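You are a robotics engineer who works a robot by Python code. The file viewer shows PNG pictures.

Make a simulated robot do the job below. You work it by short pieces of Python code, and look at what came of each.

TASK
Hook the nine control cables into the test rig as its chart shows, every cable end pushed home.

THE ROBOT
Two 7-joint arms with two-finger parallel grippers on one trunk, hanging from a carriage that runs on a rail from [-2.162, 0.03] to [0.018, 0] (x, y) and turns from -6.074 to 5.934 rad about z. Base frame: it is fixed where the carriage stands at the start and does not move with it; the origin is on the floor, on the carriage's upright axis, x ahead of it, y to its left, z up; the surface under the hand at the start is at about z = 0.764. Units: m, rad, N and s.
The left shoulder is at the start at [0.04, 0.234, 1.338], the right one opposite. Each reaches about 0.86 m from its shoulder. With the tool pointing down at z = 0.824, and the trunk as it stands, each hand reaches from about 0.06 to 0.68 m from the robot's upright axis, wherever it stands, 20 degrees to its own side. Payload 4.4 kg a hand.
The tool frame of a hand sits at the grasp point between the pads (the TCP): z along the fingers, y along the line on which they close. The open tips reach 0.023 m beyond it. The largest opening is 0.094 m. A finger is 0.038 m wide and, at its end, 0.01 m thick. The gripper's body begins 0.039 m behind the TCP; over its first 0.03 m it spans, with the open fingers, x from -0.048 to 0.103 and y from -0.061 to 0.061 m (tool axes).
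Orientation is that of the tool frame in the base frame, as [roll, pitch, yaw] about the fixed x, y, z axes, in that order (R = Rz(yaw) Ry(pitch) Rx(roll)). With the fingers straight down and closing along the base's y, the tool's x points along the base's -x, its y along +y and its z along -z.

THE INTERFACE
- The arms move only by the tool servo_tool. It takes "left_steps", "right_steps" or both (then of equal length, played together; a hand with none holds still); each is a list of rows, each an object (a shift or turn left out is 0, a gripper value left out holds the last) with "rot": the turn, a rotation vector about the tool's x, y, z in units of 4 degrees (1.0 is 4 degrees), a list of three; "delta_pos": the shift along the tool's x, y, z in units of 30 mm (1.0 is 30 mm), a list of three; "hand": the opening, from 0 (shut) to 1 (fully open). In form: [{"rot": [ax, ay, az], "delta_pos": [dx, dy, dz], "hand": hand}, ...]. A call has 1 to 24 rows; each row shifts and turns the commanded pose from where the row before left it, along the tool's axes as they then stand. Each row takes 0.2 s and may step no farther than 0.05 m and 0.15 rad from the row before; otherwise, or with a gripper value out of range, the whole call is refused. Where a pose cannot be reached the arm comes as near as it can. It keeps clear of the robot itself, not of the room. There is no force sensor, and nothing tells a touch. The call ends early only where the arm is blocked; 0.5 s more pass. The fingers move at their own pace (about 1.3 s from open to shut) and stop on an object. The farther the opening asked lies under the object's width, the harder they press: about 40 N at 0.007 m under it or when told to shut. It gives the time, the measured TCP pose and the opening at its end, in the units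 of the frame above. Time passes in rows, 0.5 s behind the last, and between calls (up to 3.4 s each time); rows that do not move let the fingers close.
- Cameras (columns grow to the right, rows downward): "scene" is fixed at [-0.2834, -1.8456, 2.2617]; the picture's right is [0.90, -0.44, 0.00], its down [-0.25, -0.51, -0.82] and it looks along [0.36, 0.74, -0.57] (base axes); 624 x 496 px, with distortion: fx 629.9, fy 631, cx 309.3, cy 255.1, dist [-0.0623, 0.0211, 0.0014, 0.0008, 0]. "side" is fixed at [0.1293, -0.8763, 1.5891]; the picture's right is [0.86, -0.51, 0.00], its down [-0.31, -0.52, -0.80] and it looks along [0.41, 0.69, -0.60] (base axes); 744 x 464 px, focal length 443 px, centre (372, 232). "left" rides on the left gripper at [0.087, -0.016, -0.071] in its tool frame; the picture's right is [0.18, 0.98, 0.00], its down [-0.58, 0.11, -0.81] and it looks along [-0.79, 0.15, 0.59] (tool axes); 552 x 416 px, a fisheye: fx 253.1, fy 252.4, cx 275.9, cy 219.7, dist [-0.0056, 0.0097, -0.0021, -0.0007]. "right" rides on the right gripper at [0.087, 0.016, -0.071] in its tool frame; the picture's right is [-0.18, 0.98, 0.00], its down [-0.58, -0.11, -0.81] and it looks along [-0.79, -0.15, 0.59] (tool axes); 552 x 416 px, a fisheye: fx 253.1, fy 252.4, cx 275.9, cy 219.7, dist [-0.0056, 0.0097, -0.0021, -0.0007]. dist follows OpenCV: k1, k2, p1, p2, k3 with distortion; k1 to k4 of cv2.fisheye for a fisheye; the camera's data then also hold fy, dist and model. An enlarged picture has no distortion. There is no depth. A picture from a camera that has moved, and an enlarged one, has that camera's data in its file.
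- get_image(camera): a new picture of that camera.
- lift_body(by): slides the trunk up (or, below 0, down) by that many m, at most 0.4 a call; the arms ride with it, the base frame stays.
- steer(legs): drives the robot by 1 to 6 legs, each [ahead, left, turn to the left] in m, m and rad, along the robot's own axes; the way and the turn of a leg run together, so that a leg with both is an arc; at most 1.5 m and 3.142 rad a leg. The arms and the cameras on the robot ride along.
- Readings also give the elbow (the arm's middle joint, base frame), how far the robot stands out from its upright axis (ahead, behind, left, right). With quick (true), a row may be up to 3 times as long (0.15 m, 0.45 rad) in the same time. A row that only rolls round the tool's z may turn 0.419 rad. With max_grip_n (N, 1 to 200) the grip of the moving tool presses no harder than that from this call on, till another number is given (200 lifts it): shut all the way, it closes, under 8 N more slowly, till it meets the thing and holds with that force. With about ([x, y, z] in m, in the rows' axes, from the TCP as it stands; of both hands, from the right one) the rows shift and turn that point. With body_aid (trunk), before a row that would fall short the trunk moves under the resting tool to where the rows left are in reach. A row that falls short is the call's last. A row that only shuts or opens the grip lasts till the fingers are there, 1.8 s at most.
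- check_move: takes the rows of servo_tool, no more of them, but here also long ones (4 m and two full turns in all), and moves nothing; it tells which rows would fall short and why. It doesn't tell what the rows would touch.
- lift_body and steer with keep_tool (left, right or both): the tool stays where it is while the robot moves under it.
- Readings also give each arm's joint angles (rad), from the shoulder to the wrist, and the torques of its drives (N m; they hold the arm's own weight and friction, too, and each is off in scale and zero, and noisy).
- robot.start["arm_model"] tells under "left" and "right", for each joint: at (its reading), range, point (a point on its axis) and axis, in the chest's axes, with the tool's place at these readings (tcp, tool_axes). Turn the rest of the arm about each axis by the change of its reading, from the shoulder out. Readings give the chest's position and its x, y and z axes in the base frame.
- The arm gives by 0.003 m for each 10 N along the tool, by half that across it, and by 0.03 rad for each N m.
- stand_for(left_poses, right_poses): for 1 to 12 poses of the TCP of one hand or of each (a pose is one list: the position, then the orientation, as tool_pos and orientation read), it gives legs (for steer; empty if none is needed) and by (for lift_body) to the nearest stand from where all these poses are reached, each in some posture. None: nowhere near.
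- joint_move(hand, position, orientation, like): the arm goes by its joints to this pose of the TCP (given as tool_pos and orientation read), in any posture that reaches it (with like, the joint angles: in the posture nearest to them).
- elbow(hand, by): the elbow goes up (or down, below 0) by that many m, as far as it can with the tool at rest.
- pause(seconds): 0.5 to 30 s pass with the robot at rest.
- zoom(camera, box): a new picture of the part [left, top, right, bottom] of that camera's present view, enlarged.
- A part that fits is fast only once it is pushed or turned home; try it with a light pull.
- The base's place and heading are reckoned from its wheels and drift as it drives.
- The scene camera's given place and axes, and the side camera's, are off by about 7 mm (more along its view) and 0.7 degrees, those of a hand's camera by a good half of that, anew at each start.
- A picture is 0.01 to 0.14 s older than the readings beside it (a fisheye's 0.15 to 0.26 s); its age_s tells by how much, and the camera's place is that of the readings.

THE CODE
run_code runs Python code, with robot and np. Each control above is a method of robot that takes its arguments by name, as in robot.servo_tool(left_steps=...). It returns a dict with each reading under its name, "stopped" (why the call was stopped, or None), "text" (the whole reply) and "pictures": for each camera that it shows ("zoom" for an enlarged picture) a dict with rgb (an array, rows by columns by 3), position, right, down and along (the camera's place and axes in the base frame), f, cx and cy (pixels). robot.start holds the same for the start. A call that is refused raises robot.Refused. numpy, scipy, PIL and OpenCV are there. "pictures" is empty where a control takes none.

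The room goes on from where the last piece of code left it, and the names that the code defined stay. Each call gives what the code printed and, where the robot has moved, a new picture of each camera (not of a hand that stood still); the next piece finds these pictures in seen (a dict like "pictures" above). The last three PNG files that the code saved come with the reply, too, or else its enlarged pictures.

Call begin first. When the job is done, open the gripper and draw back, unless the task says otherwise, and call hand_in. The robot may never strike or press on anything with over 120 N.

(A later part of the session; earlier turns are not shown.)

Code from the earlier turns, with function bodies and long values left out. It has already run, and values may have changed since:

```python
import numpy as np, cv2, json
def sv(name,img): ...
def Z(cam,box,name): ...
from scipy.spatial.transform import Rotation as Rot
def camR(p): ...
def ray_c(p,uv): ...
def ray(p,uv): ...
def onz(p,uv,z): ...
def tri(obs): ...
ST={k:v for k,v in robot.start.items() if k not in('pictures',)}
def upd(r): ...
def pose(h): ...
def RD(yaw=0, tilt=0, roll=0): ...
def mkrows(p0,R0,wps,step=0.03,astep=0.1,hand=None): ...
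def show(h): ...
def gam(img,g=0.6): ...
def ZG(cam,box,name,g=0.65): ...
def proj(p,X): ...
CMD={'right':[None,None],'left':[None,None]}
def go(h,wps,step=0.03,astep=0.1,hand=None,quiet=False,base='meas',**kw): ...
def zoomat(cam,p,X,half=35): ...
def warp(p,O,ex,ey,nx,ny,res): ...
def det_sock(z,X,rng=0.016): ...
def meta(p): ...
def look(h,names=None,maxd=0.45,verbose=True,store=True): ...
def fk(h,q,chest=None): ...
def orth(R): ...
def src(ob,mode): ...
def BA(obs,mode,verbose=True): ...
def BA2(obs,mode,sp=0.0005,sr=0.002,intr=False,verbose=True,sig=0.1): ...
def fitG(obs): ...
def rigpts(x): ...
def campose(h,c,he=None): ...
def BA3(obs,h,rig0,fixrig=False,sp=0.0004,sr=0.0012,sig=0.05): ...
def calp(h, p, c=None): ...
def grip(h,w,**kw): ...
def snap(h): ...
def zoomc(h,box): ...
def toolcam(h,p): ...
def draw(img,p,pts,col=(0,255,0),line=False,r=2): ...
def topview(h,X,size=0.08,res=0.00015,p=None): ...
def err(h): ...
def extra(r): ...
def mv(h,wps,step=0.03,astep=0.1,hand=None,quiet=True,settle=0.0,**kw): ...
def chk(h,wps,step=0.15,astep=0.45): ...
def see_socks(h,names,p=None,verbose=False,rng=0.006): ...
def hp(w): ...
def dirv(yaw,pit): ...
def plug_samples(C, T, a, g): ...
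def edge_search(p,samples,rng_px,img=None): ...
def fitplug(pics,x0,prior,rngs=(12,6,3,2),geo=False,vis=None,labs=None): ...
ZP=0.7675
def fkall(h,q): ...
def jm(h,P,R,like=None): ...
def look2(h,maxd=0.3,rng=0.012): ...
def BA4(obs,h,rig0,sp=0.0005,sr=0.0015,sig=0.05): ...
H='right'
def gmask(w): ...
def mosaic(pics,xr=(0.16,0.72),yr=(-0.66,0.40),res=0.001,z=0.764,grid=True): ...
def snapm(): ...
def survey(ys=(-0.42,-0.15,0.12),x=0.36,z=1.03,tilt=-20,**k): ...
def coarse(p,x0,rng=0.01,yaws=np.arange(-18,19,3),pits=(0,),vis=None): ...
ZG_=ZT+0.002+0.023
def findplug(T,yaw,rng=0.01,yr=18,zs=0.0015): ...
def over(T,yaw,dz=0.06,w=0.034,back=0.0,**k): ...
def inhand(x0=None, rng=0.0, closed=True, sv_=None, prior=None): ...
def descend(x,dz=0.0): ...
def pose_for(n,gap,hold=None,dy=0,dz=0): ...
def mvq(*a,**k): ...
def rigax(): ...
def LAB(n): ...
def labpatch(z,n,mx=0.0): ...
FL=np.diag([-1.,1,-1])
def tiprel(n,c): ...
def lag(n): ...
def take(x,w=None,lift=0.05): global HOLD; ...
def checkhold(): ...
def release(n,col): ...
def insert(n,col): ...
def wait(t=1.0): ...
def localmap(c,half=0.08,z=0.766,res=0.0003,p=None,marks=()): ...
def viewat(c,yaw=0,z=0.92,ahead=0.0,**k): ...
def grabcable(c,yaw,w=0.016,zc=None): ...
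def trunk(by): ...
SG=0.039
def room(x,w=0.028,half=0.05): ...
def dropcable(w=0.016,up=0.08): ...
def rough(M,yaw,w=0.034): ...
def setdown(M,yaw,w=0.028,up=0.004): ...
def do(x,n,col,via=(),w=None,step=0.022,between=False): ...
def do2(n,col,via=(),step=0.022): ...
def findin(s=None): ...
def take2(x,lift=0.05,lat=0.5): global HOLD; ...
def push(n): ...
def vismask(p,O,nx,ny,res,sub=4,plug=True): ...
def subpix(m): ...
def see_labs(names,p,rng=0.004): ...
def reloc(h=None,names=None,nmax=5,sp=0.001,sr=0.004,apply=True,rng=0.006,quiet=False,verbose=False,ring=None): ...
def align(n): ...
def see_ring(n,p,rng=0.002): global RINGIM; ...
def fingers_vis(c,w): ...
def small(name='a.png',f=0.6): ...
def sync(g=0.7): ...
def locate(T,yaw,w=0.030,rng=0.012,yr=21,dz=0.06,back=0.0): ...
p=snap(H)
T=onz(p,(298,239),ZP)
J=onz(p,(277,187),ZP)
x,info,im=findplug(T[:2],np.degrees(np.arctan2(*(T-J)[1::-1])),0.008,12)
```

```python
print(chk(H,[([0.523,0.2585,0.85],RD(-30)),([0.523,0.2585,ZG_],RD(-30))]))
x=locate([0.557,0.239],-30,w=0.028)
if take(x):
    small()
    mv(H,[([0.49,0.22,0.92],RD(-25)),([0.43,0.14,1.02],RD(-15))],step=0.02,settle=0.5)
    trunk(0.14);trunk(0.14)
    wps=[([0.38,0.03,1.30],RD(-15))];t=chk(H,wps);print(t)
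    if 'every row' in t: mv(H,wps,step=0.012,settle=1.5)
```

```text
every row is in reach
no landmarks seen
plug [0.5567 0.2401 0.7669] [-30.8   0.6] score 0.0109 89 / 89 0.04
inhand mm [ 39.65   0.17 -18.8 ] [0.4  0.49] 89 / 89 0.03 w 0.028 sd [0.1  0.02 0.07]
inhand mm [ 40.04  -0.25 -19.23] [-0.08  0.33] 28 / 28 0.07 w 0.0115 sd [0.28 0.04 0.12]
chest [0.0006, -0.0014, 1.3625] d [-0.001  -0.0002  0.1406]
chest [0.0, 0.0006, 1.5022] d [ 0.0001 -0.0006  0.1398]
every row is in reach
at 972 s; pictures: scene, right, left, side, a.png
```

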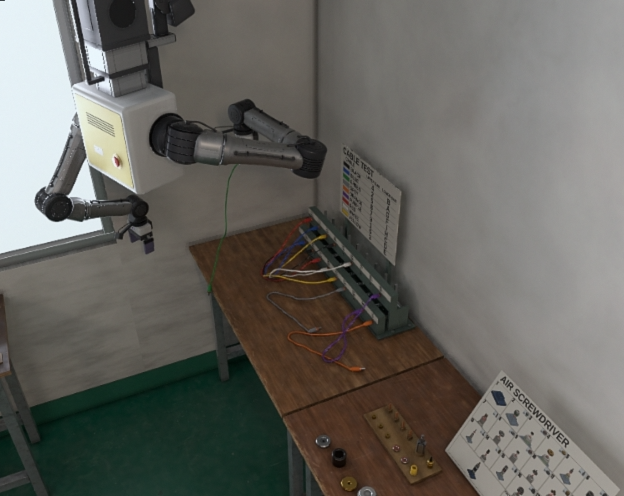

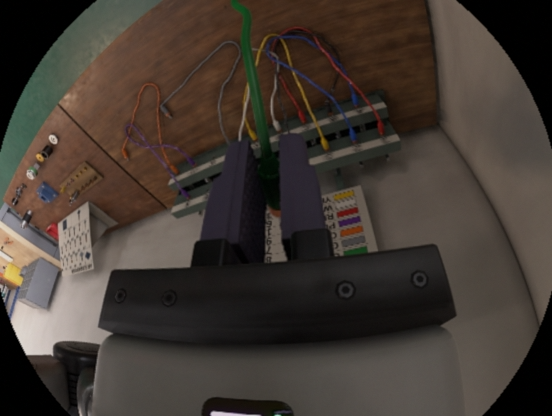

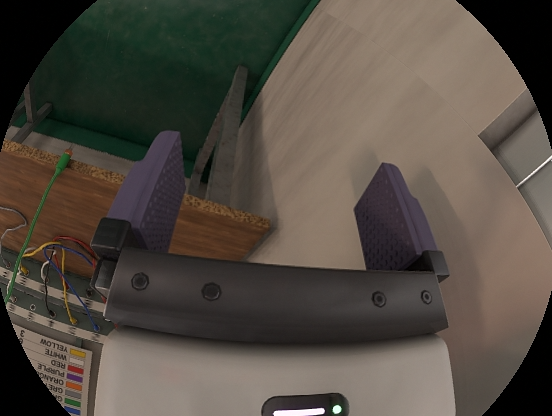

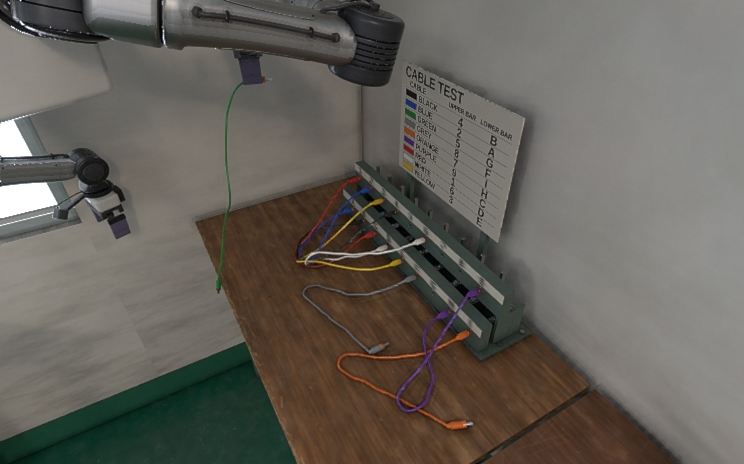

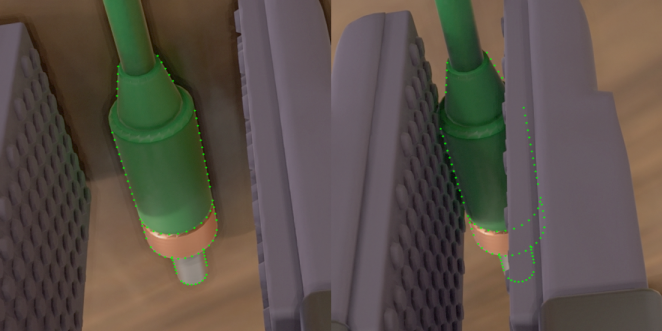

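```python
print(tri([(seen['side'],(218,293)),(seen['scene'],(210,294)),(seen['left'],(69,149))]))
trunk(0.10);wait(1.5)
wps=[([0.50,0.12,1.40],RD(-25))];t=chk(H,wps);print(t)
if 'every row' in t: mv(H,wps,step=0.008,settle=3.0)
```

```text
(array([0.2062, 0.0616, 0.7408]), [0.0017, 0.0034, 0.0039])
chest [-0.0002, 0.0013, 1.6029] d [0.0006 0.0013 0.101 ]
every row is in reach
at 986 s; pictures: scene, right, left, side
```

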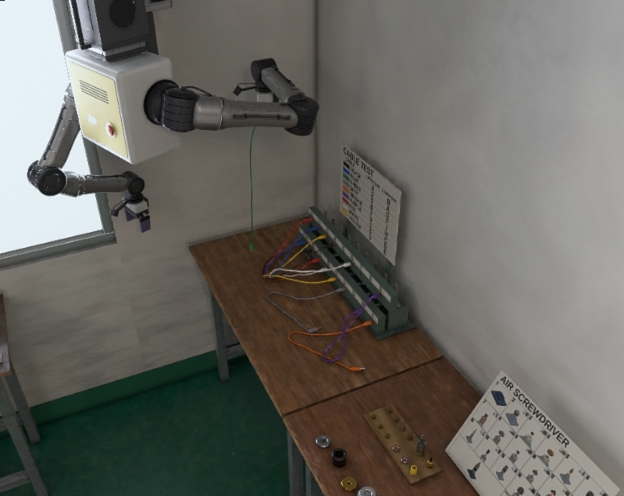

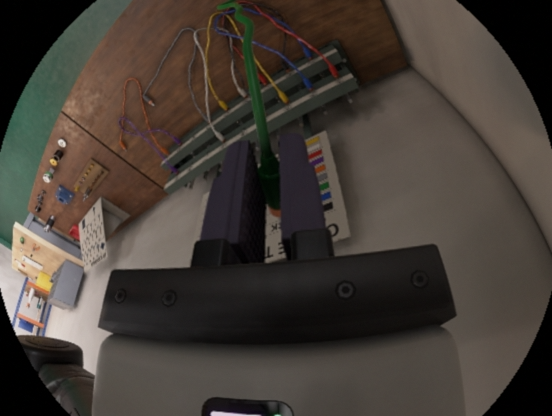

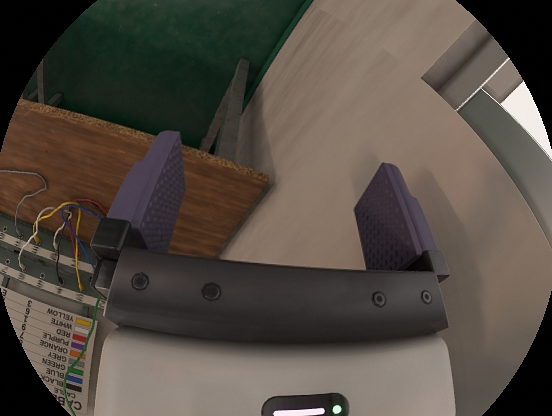

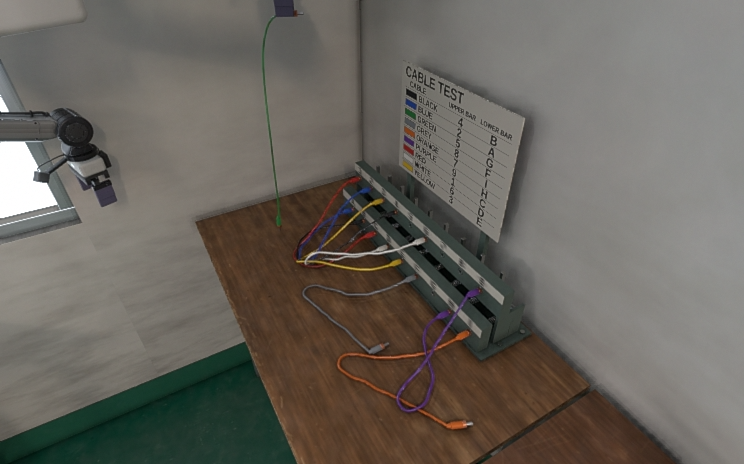

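```python
trunk(-0.04)
wps=[([0.50,0.08,1.33],RD(-25)),([0.50,0.0,1.24],RD(-25)),([0.51,-0.08,1.13],RD(-20)),([0.54,-0.115,1.04],RD(-10))]
t=chk(H,wps);print(t)
if 'every row' in t:
    mv(H,wps,step=0.012,settle=1.0)
    r=upd(robot.lift_body(by=float(1.225-ST['chest position'][2]),keep_tool='right'));extra(r);wait(1);print(r['stopped'],ST['chest position'],err(H),ST['right_elbow'])
```

```text
chest [0.0005, 0.0008, 1.5618] d [ 0.0003 -0.0007 -0.0414]
every row is in reach
None [0.0005, 0.0005, 1.2282] (array([-0.7, -0.9, -0.8]), array([-0.19, -0.2 , -0.06])) [0.4224, -0.4203, 1.186]
at 1008 s; pictures: scene, right, left, side
```

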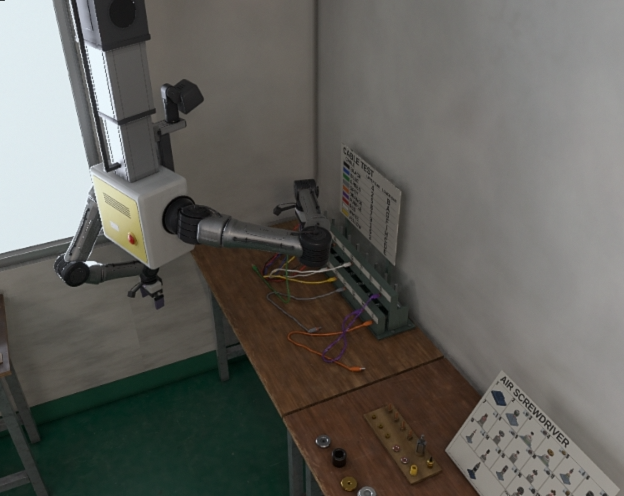

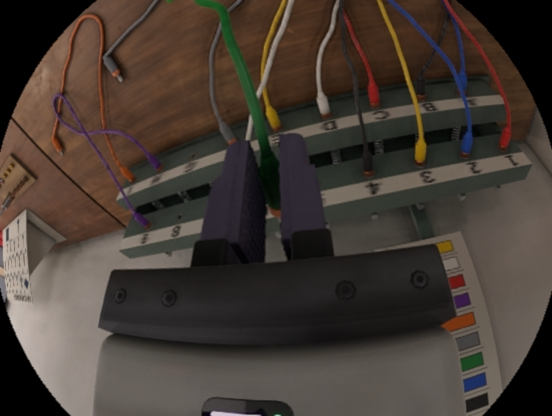

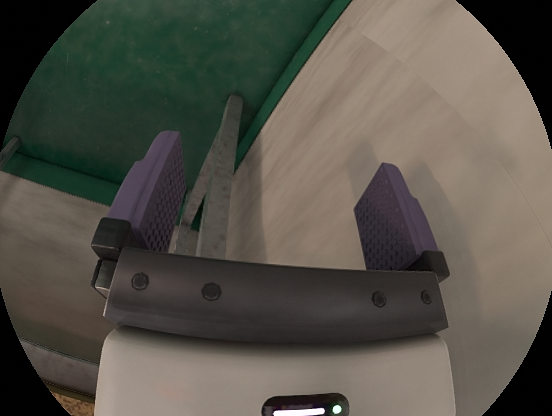

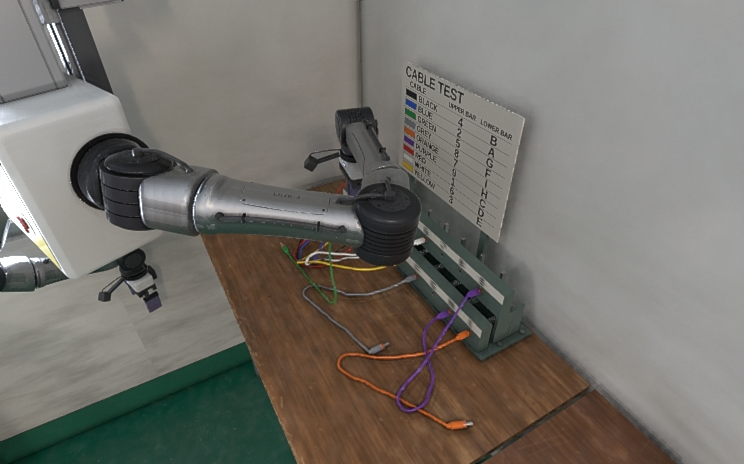

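```python
P,R=pose_for('5',0.03);mv(H,[([0.59,-0.117,0.97],RD(-3)),(P+[0,0,0.03],R)],step=0.015,settle=0.8);reloc(sp=0.002)
if insert('5','green'):
    small();mv(H,[([0.55,-0.12,1.03],RD())],hand=1.0);pics=survey(x=0.38,tilt=-18)
```

```text
reloc 7,G,8,L4,LD,LE,L3,LC,L7 [-0.63 -0.79 -1.27] [-0.16  0.03 -0.12] chi [0.3 0.6 0.5 0.1 0.4 0.4 0.4 0.9 0.7]
ring offset mm (left,up) 0.49 0.22 0.0078
reloc 7,G,8,L4,L6,LD,LE,L3,R5 [-0.27 -0.37  0.34] [-0.18  0.01 -0.14] chi [0.8 0.1 0.5 0.3 0.5 0.1 0.2 0.3 1.6]
ring offset mm (left,up) -0.66 0.13 0.0165
reloc 7,G,8,L4,L6,LD,LE,L3,R5 [-0.25  0.26 -0.19] [ 0.27 -0.17  0.35] chi [0.4 0.2 0.4 0.2 0.  0.1 0.7 0.2 0.5]
tip [-3.2   0.59 -0.08]
ring offset mm (left,up) -0.29 0.43 0.0159
reloc 7,G,8,L4,L6,LD,LE,L3,R5 [-0.23  0.47 -0.24] [-0.18  0.04 -0.14] chi [0.4 0.1 0.4 0.1 0.3 0.2 0.3 0.2 0.1]
tip [-3.25  0.31 -0.27]
inhand mm [ 40.19  -0.23 -19.37] [-0.03  0.31] 28 / 28 0.24 w 0.0115 sd [0.29 0.04 0.13]
at 5: [ 3.45  0.03 -0.03] [-0.54, -0.16]
at 20.0 [13.52  0.02 -0.16] [-1.96, 1.36]
pull: [13.51  0.01 -0.04] [0.29, -1.01]
inhand mm [ 40.44  -0.08 -18.94] [0.41 1.83] 76 / 76 0.19 w 0.0287 sd [0.12 0.02 0.08]
HOME 5
right at [0.38 0.12 1.03] err [-1.   0.1  3. ] [ 0.3  -0.07 -0.42] w 0.0937
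at 1034 s; pictures: scene, right, side, a.png, m.png
```

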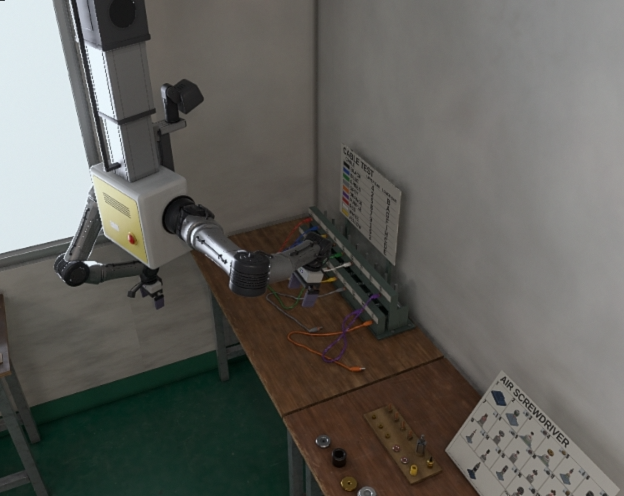

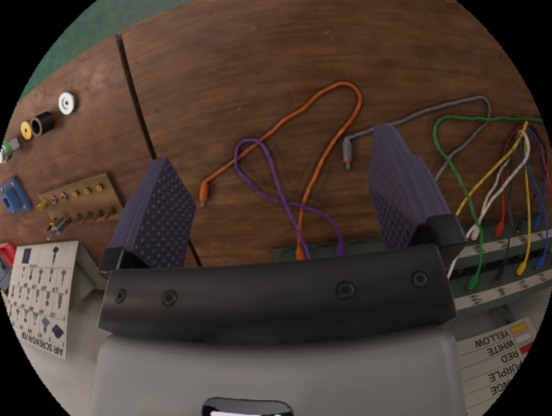

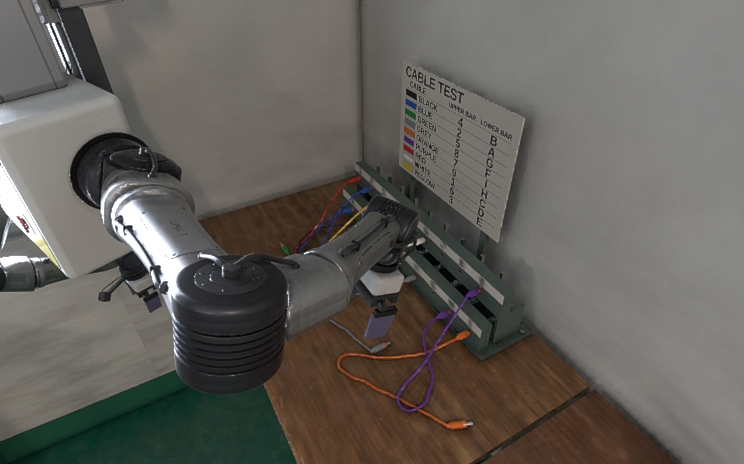

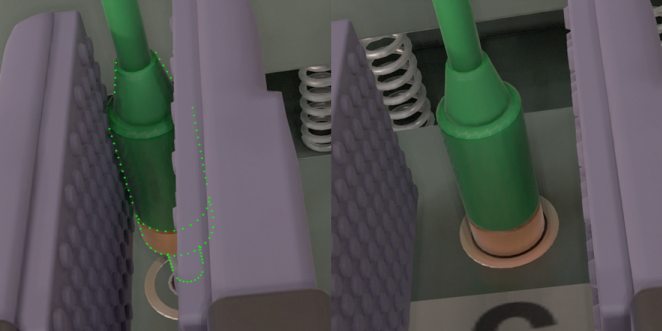

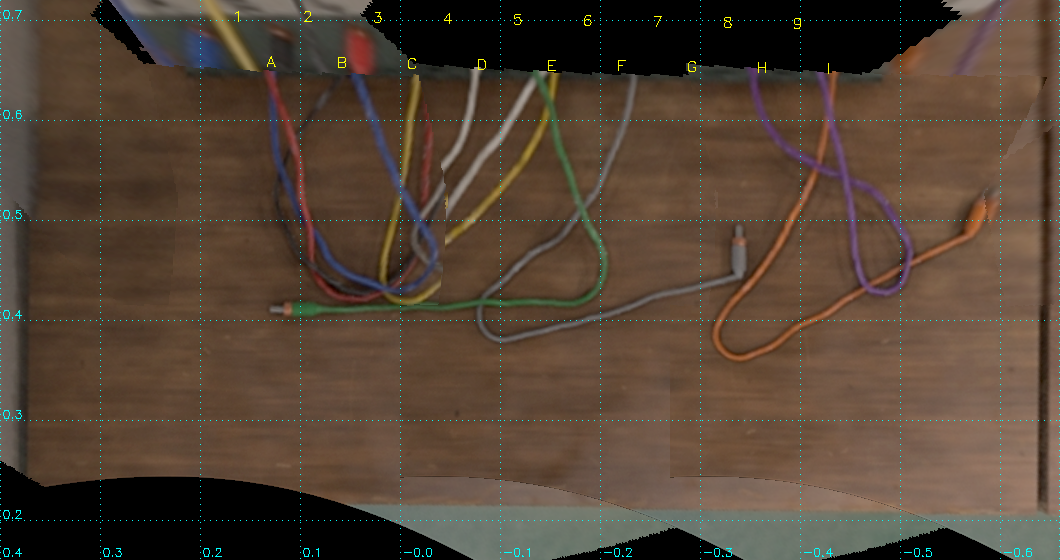

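```python
mv(H,[([0.40,0.09,0.98],RD(45))],step=0.04,hand=0.028/0.094)
mv(H,[([0.41,0.09,0.90],RD(90))],settle=0.8);sync()
sv('b.png',gam(zoomc(H,[150,0,400,200])['rgb']))
x,info,im=findplug([0.411,0.131],90,0.012,15)
sv('a.png',localmap([0.41,0.07],0.07,res=0.0003,z=0.767,marks=[(x[:2]-dirv(x[3],0)[:2]*SG,np.degrees(x[3]),0.024)]))
```

```text
plug [0.412  0.1311 0.766 ] [90.4  0.3] score 0.0116 89 / 89 0.02
at 1040 s; pictures: scene, right, side, b.png, a.png
```

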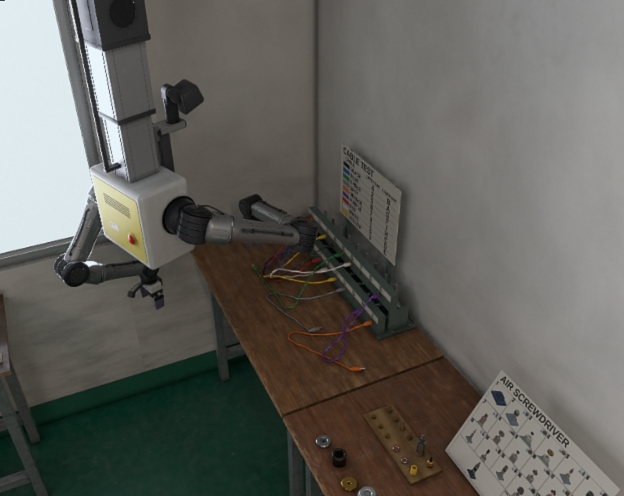

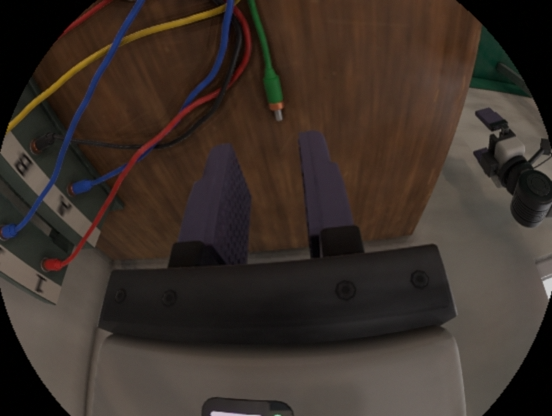

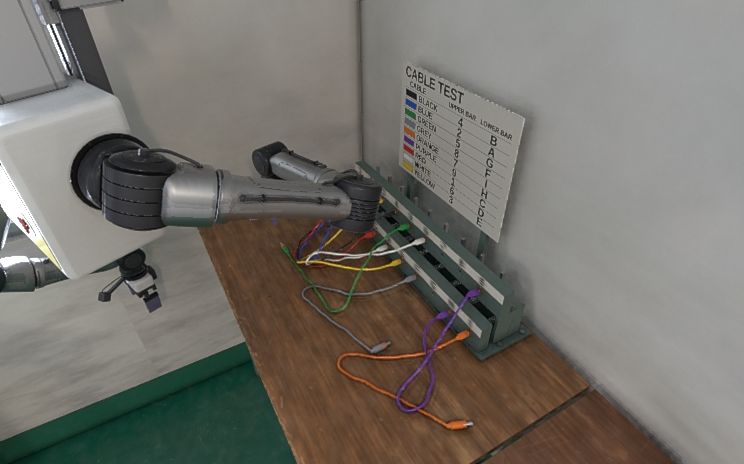

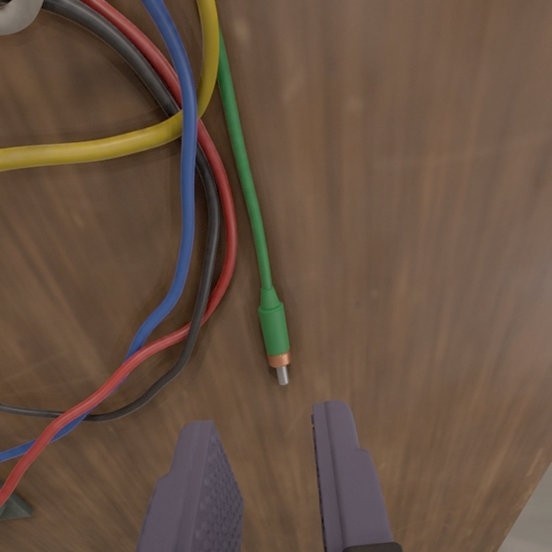

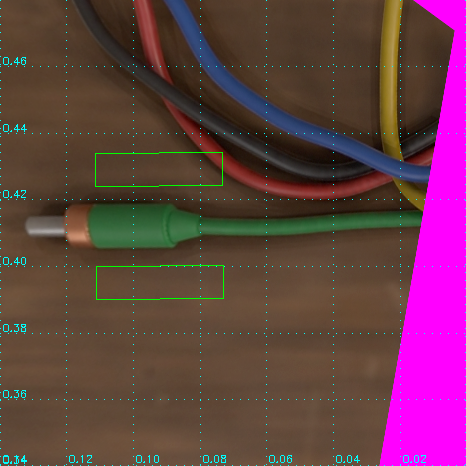

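```python
x=locate([0.412,0.131],90,w=0.022)
M=x[:2]-dirv(x[3],0)[:2]*0.021
if rough(M,np.degrees(x[3]),0.020):
    setdown([0.365,0.105],101);x=findin(0.021);small('b.png')
```

```text
reloc LA [-0.69  0.18 -0.44] [-0.02  0.34 -0.03] chi [0.2]
plug [0.4115 0.1308 0.7658] [90.4  0.6] score 0.0118 89 / 89 0.02
rough w 0.012 (array([ 1.1849, -0.4636, -1.1   ]), array([0.06, 0.03, 0.  ]))
plug [0.3608 0.1256 0.767 ] [101.2   0.2] score 0.0118 89 / 89 0.04
at 1051 s; pictures: scene, right, side, a.png, b.png
```

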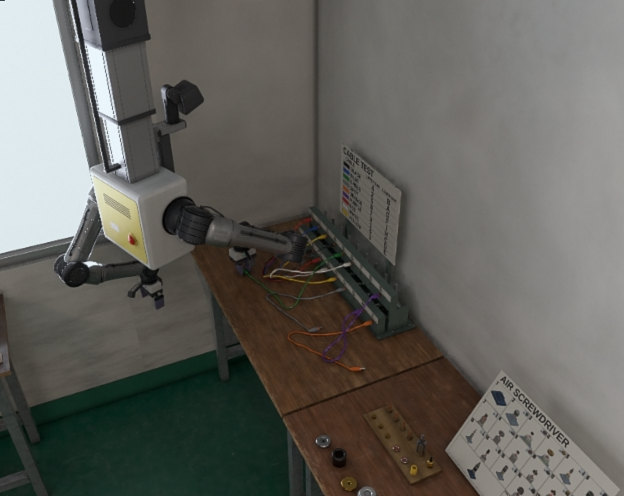

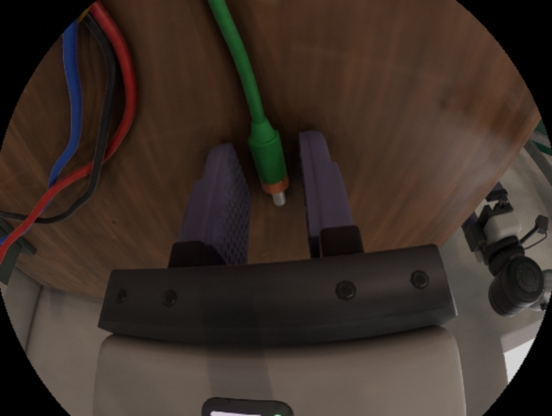

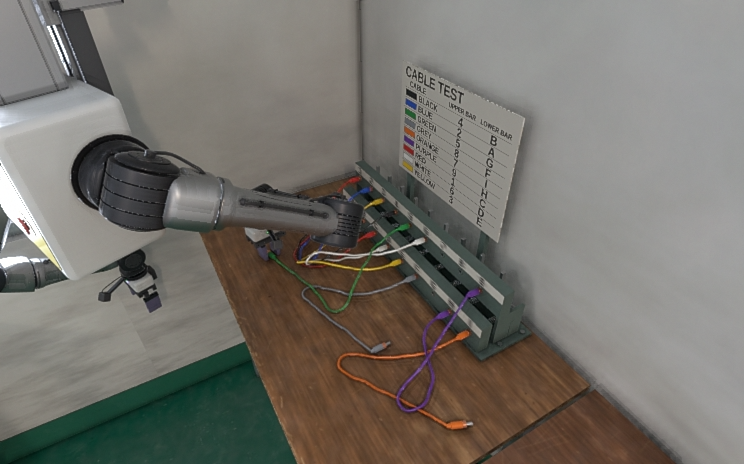

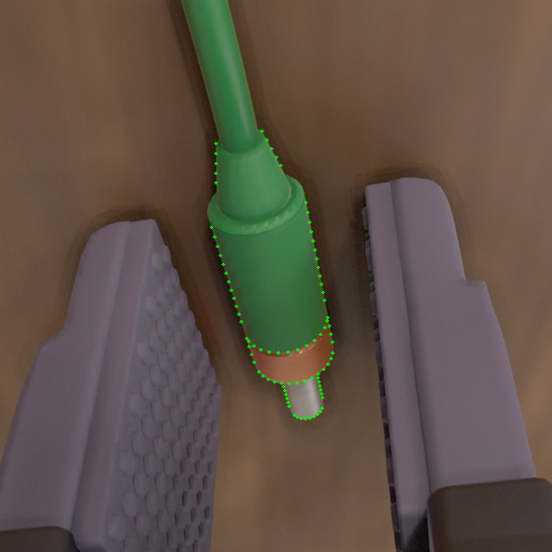

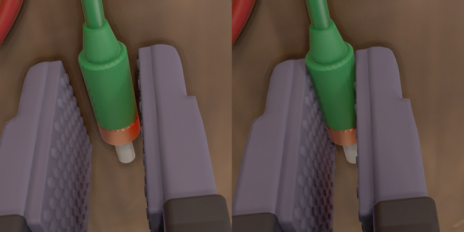

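```python
if take2(x):
    small();P,R=pose_for('G',0.03)
    wps=[([0.38,0.05,0.95],RD(90)),([0.44,-0.08,1.06],RD(50)),([0.48,-0.22,1.07],RD(10)),([0.53,-0.29,0.97],RD(0)),(P+[0,0,0.04],R)]
    t=chk(H,wps+[pose_for('G',-0.025)]);print(t)
    if 'every row' in t: mv(H,wps,step=0.02,settle=1.0)
```

```text
inhand mm [ 38.7    0.09 -19.31] [-0.26  0.26] 89 / 89 0.23 w 0.0275 sd [0.11 0.02 0.08]
inhand mm [ 39.27  -0.16 -19.53] [-0.03 -0.02] 27 / 27 0.11 w 0.0115 sd [0.28 0.04 0.12]
every row is in reach
at 1066 s; pictures: scene, right, side, a.png
```

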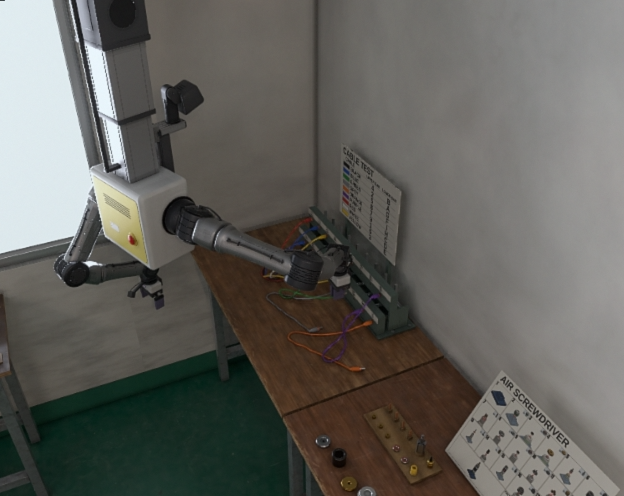

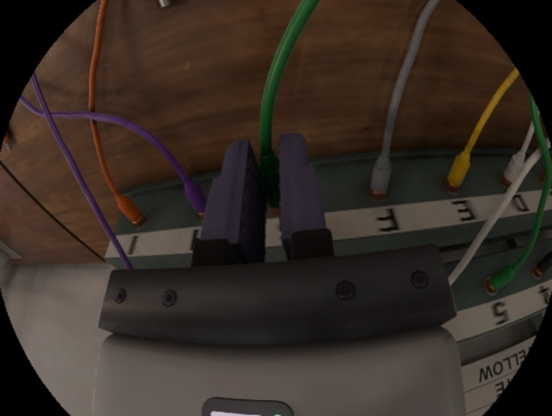

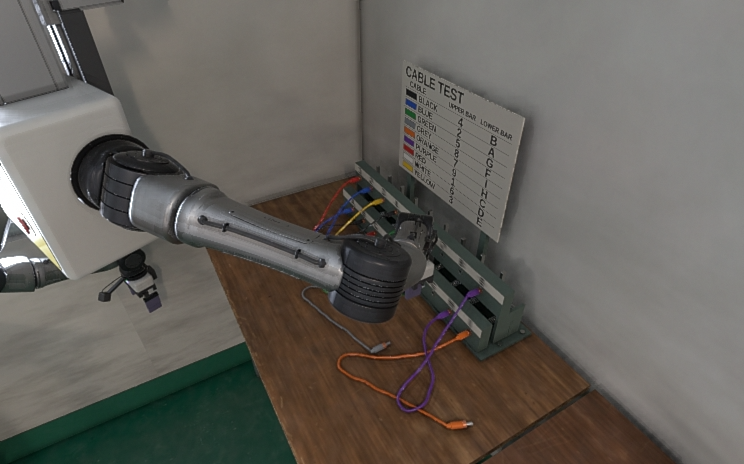

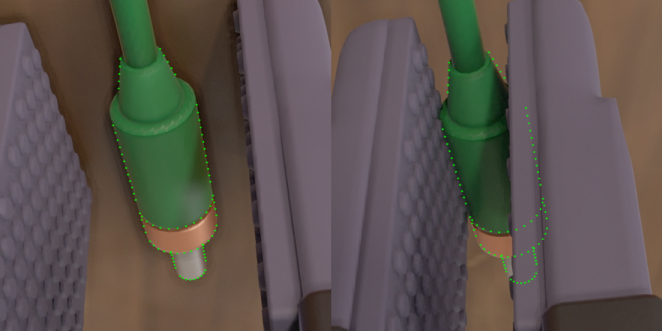

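```python
if insert('G','green'):
    small();mv(H,[([0.55,-0.29,0.98],RD())],hand=1.0)
    mv(H,[([0.42,-0.36,0.99],RD(0,-12))],step=0.04,settle=0.8);sync()
    sv('b.png',mosaic([snapm()],xr=(0.28,0.66),yr=(-0.66,-0.05),res=0.0007,z=0.766))
```

```text
ring offset mm (left,up) 1.01 1.09 0.0074
reloc LF,LH,LE,LI,RG [-0.73 -1.21 -0.45] [ 0.23 -0.08  0.11] chi [0.3 0.5 0.3 0.3 0.9]
ring offset mm (left,up) 0.17 0.12 0.0148
reloc LF,LH,LE,LI,RG [ 0.19 -0.02 -0.43] [ 0.21 -0.15 -0.41] chi [0.4 0.2 0.1 0.4 0.2]
tip [-2.76 -0.22 -0.33]
inhand mm [ 39.51  -0.14 -19.66] [0.15 0.18] 29 / 29 0.19 w 0.0115 sd [0.28 0.04 0.12]
at 5: [ 3.21 -0.01 -0.35] [-0.44, 0.11]
at 20.0 [13.29 -0.03 -0.45] [-1.69, 1.67]
pull: [13.2  -0.04 -0.36] [0.2, -0.86]
inhand mm [ 39.21  -0.2  -19.97] [0.27 1.24] 74 / 74 0.05 w 0.0284 sd [0.12 0.02 0.08]
HOME G
at 1082 s; pictures: scene, right, side, a.png, b.png
```

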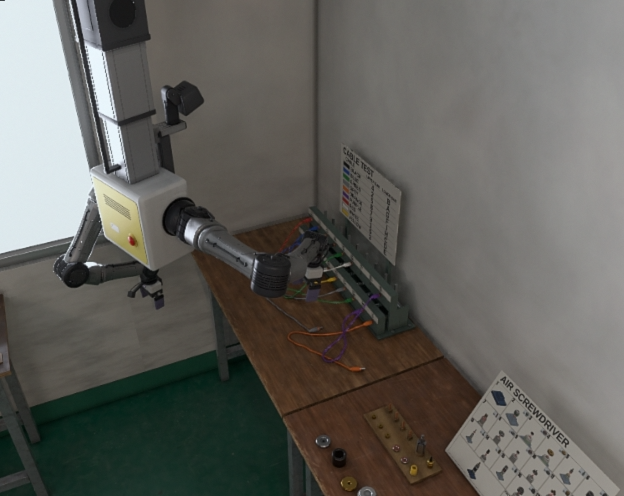

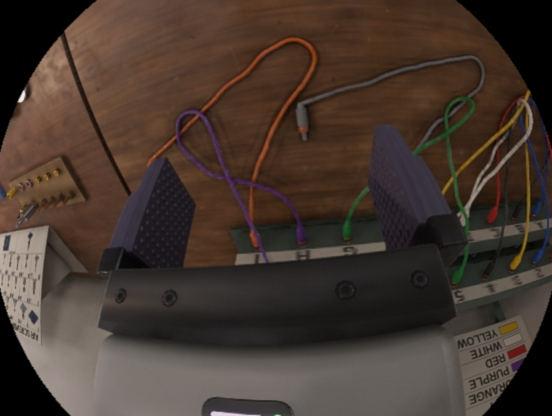

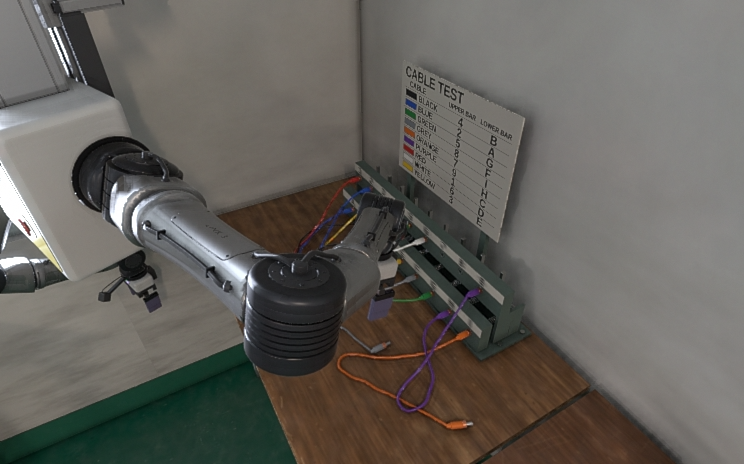

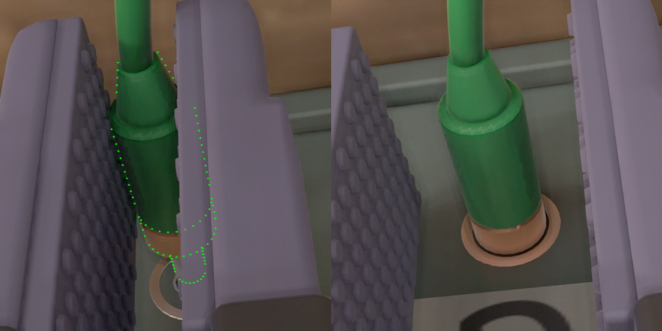

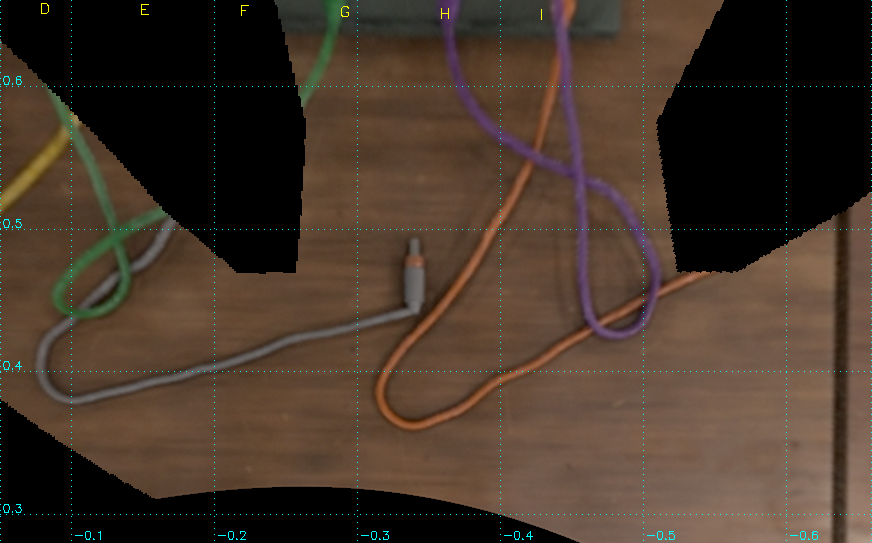

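```python
x=locate([0.494,-0.34],0,w=0.028)
M=x[:2]-dirv(x[3],0)[:2]*0.019
sv('b.png',localmap(M,0.045,res=0.00025,z=0.765,marks=[(M,np.degrees(x[3])-10,0.022)]));small()
```

```text
no landmarks seen
plug [ 0.4936 -0.3392  0.767 ] [-0.3  0. ] score 0.0108 85 / 85 0.04
at 1084 s; pictures: scene, right, side, b.png, a.png
```

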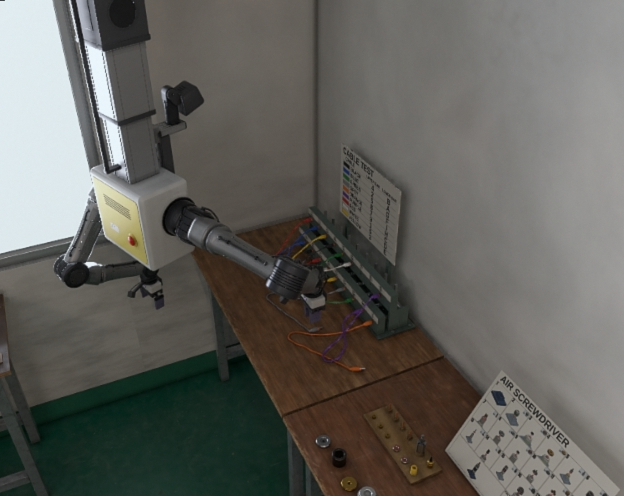

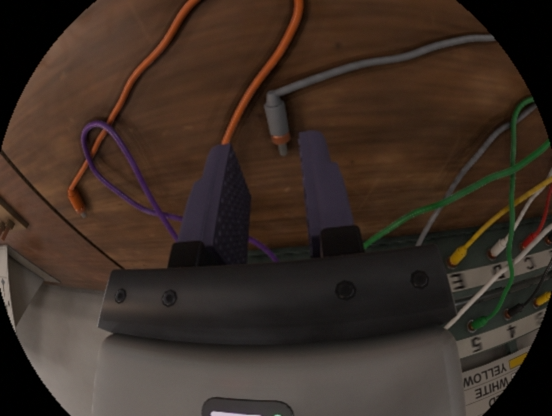

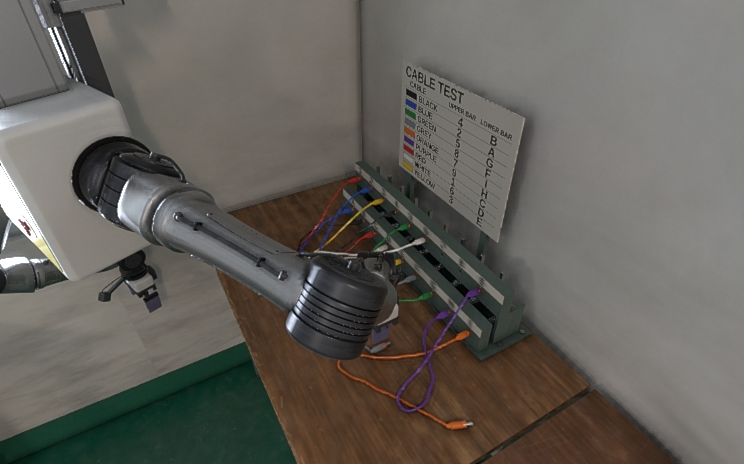

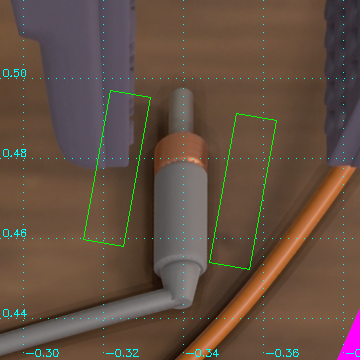

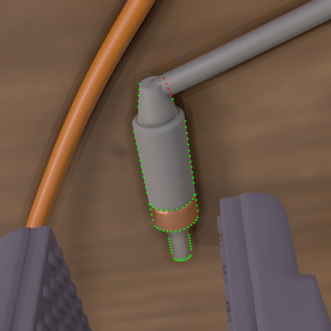

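```python
M=x[:2]-dirv(x[3],0)[:2]*0.018
def findin(s=None):
    c=CMD[H];e=Rot.from_matrix(c[1]@FL).as_euler('ZYX');best=None
    for s_ in((s or SG),(s or SG)+0.015,(s or SG)+0.03):
        T=c[0]+dirv(e[0],0)*s_;x,info,im=findplug(T[:2],np.degrees(e[0]),0.009,18)
        if best is None or info['inl']>best[1]['inl']: best=(x,info,im)
        if info['inl']>=78: break
    sv('a.png',best[2]);return best[0]
if rough(M,-4,0.021):
    mv(H,[(np.r_[M,ZG_+0.004],RD(-4)),([0.495,-0.325,ZG_+0.005],RD(-20))],step=0.01)
    setdown([0.522,-0.328],-55);x=findin(0.018);small('b.png');small()
```

```text
rough w 0.0117 (array([-0.1167, -0.618 ,  0.3   ]), array([ 0.25, -0.19,  0.18]))
plug [ 0.5322 -0.3427  0.7669] [-54.7   0.1] score 0.0112 89 / 89 0.05
at 1095 s; pictures: scene, right, side, b.png, a.png
```

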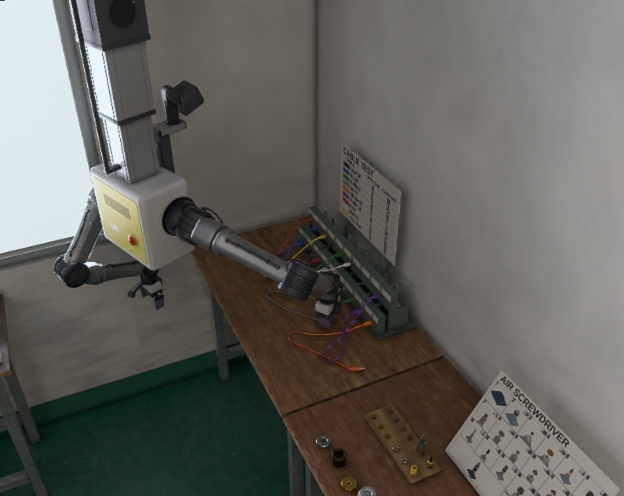

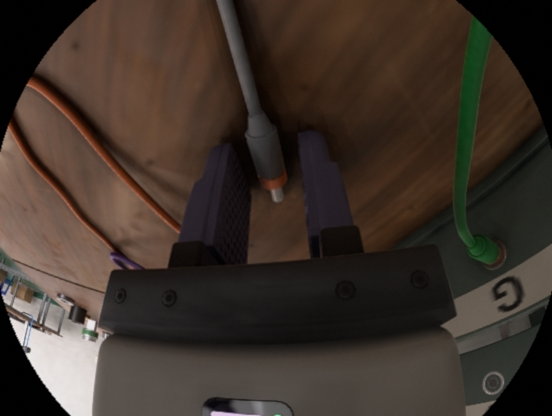

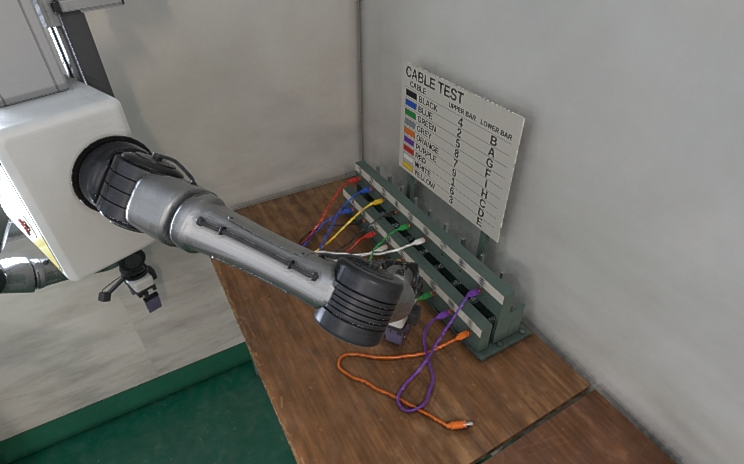

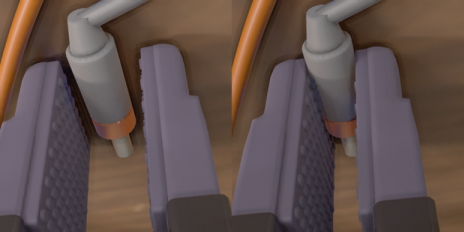

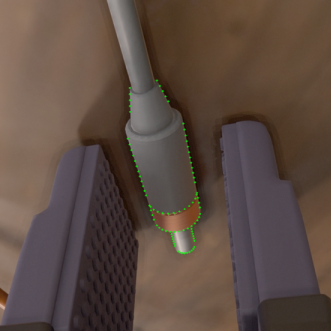

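```python
if do(x,'8','grey',via=[([0.52,-0.31,0.94],RD(-25)),([0.58,-0.325,0.95],RD(-5))],between=True):
    mv(H,[([0.56,-0.35,1.02],RD()),([0.47,-0.54,0.98],RD(-10))],hand=1.0,step=0.035)
    viewat([0.46,-0.56],-15,z=0.92);sync();sv('b.png',localmap([0.49,-0.55],0.09,z=0.767,res=0.0004))
```

```text
inhand mm [ 40.02  -0.91 -18.54] [-0.16  0.34] 89 / 89 0.2 w 0.0282 sd [0.11 0.02 0.08]
inhand mm [ 40.51  -0.07 -18.84] [0.22 0.47] 26 / 26 0.2 w 0.0114 sd [0.28 0.04 0.12]
ring offset mm (left,up) 0.41 0.58 0.0075
reloc 7,L7,L9,LG,LH,L6,LF,R8 [-0.22 -0.61 -0.18] [ 0.09  0.02 -0.03] chi [0.7 0.4 0.1 0.1 0.  0.3 0.2 1.4]
ring offset mm (left,up) -0.83 0.75 0.0171
reloc 7,L7,L9,LG,LH,L6,LF,R8 [-0.35  0.78 -0.55] [ 0.1   0.02 -0.02] chi [0.6 0.6 0.1 0.2 0.  0.3 0.4 0.5]
tip [-3.37  0.8  -0.56]
ring offset mm (left,up) 0.54 -0.52 0.0132
reloc 7,L7,L9,LG,LH,L6,LF,R8 [ 0.09 -0.64  0.41] [ 0.1   0.   -0.03] chi [0.6 0.5 0.2 0.2 0.1 0.3 0.3 0.4]
tip [-2.9  -0.63  0.41]
ring offset mm (left,up) -0.64 -0.71 0.0155
reloc 7,L7,L9,LG,LH,L6,LF,R8 [0.53 0.44 0.33] [ 0.09  0.02 -0.04] chi [0.7 0.4 0.1 0.2 0.1 0.5 0.1 0.6]
tip [-2.48  0.45  0.32]
inhand mm [ 40.38  -0.21 -18.82] [-0.05  0.3 ] 28 / 28 0.03 w 0.0114 sd [0.28 0.04 0.11]
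at 5: [ 3.75  0.01 -0.4 ] [-0.4, 0.22]
at 20.0 [13.44  0.04 -0.54] [-1.46, 2.05]
pull: [13.35  0.02 -0.39] [0.41, -1.07]
inhand mm [ 40.46  -0.05 -18.27] [0.18 1.4 ] 78 / 78 0.22 w 0.0285 sd [0.13 0.02 0.08]
HOME 8
right at [ 0.47 -0.54  0.98] err [ 1.1 -1.   2.6] [-0.44  0.02  0.23] w 0.0938
at 1124 s; pictures: scene, right, side, a.png, b.png
```

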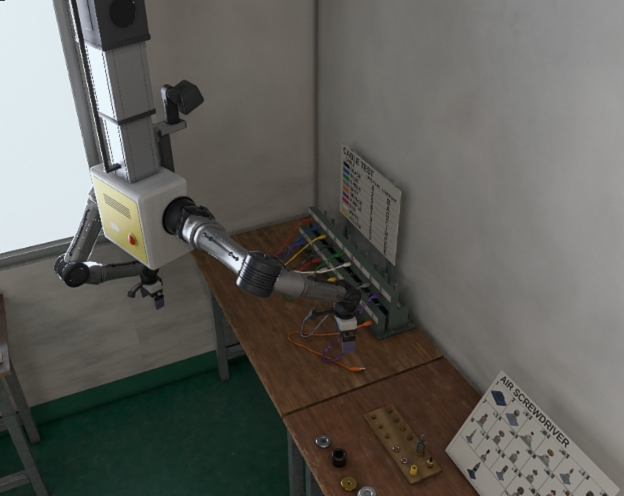

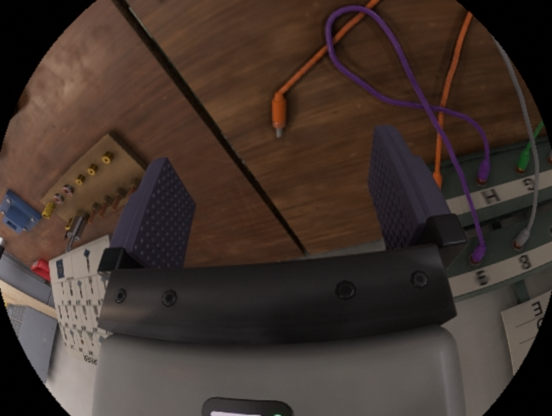

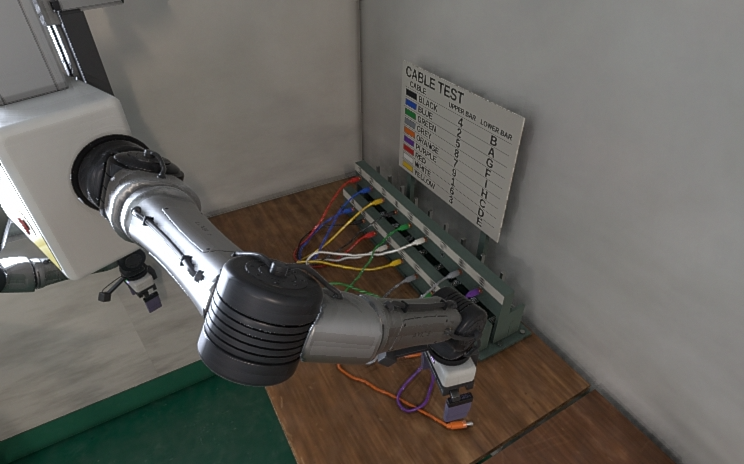

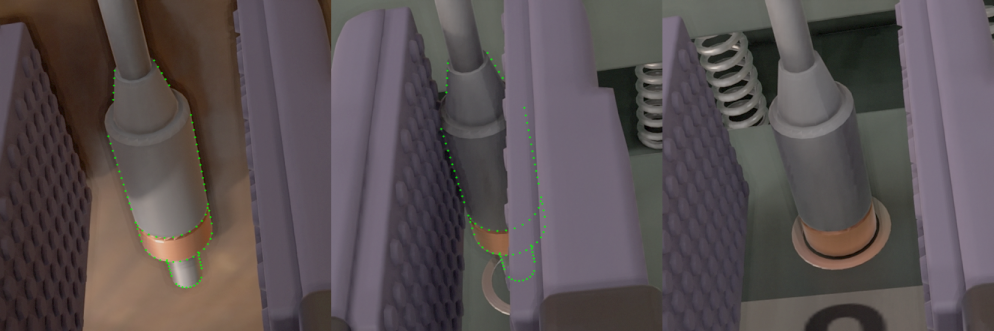

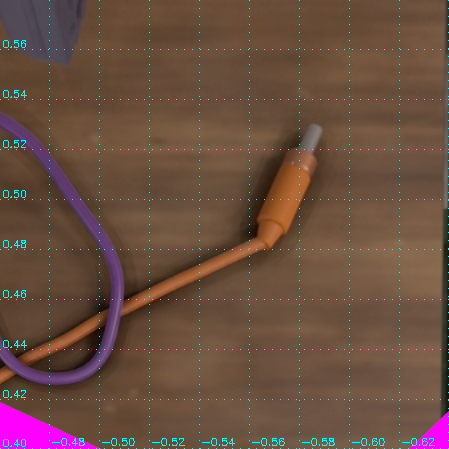

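```python
x=locate([0.529,-0.587],-24,w=0.026)
SG=0.038;ok=take(x,w=0.025,lift=0.012);SG=0.039
if ok:
    small();P,R=pose_for('7',0.03)
    wps=[([0.42,-0.60,0.80],RD(-55)),([0.35,-0.59,0.81],RD(-75)),([0.36,-0.55,0.93],RD(-60)),([0.45,-0.42,1.03],RD(-20)),([0.52,-0.28,1.02],RD(10)),([0.58,-0.26,0.97],RD(5)),(P+[0,0,0.03],R)]
    t=chk(H,wps+[pose_for('7',-0.025)]);print(t)
    if 'every row' in t: mv(H,wps,step=0.018,settle=1.0)
```

```text
reloc LI [ 0.31 -0.14 -0.16] [-0.14  0.02  0.22] chi [0.1]
plug [ 0.5275 -0.5865  0.7672] [-24.4   0.2] score 0.0112 89 / 89 0.04
inhand mm [ 38.8   -0.12 -19.03] [0.15 0.61] 88 / 88 0.19 w 0.0251 sd [0.11 0.02 0.07]
inhand mm [ 39.19  -0.03 -19.7 ] [-0.09 -0.38] 28 / 28 0.25 w 0.0114 sd [0.3  0.04 0.13]
every row is in reach
at 1143 s; pictures: scene, right, side, a.png
```

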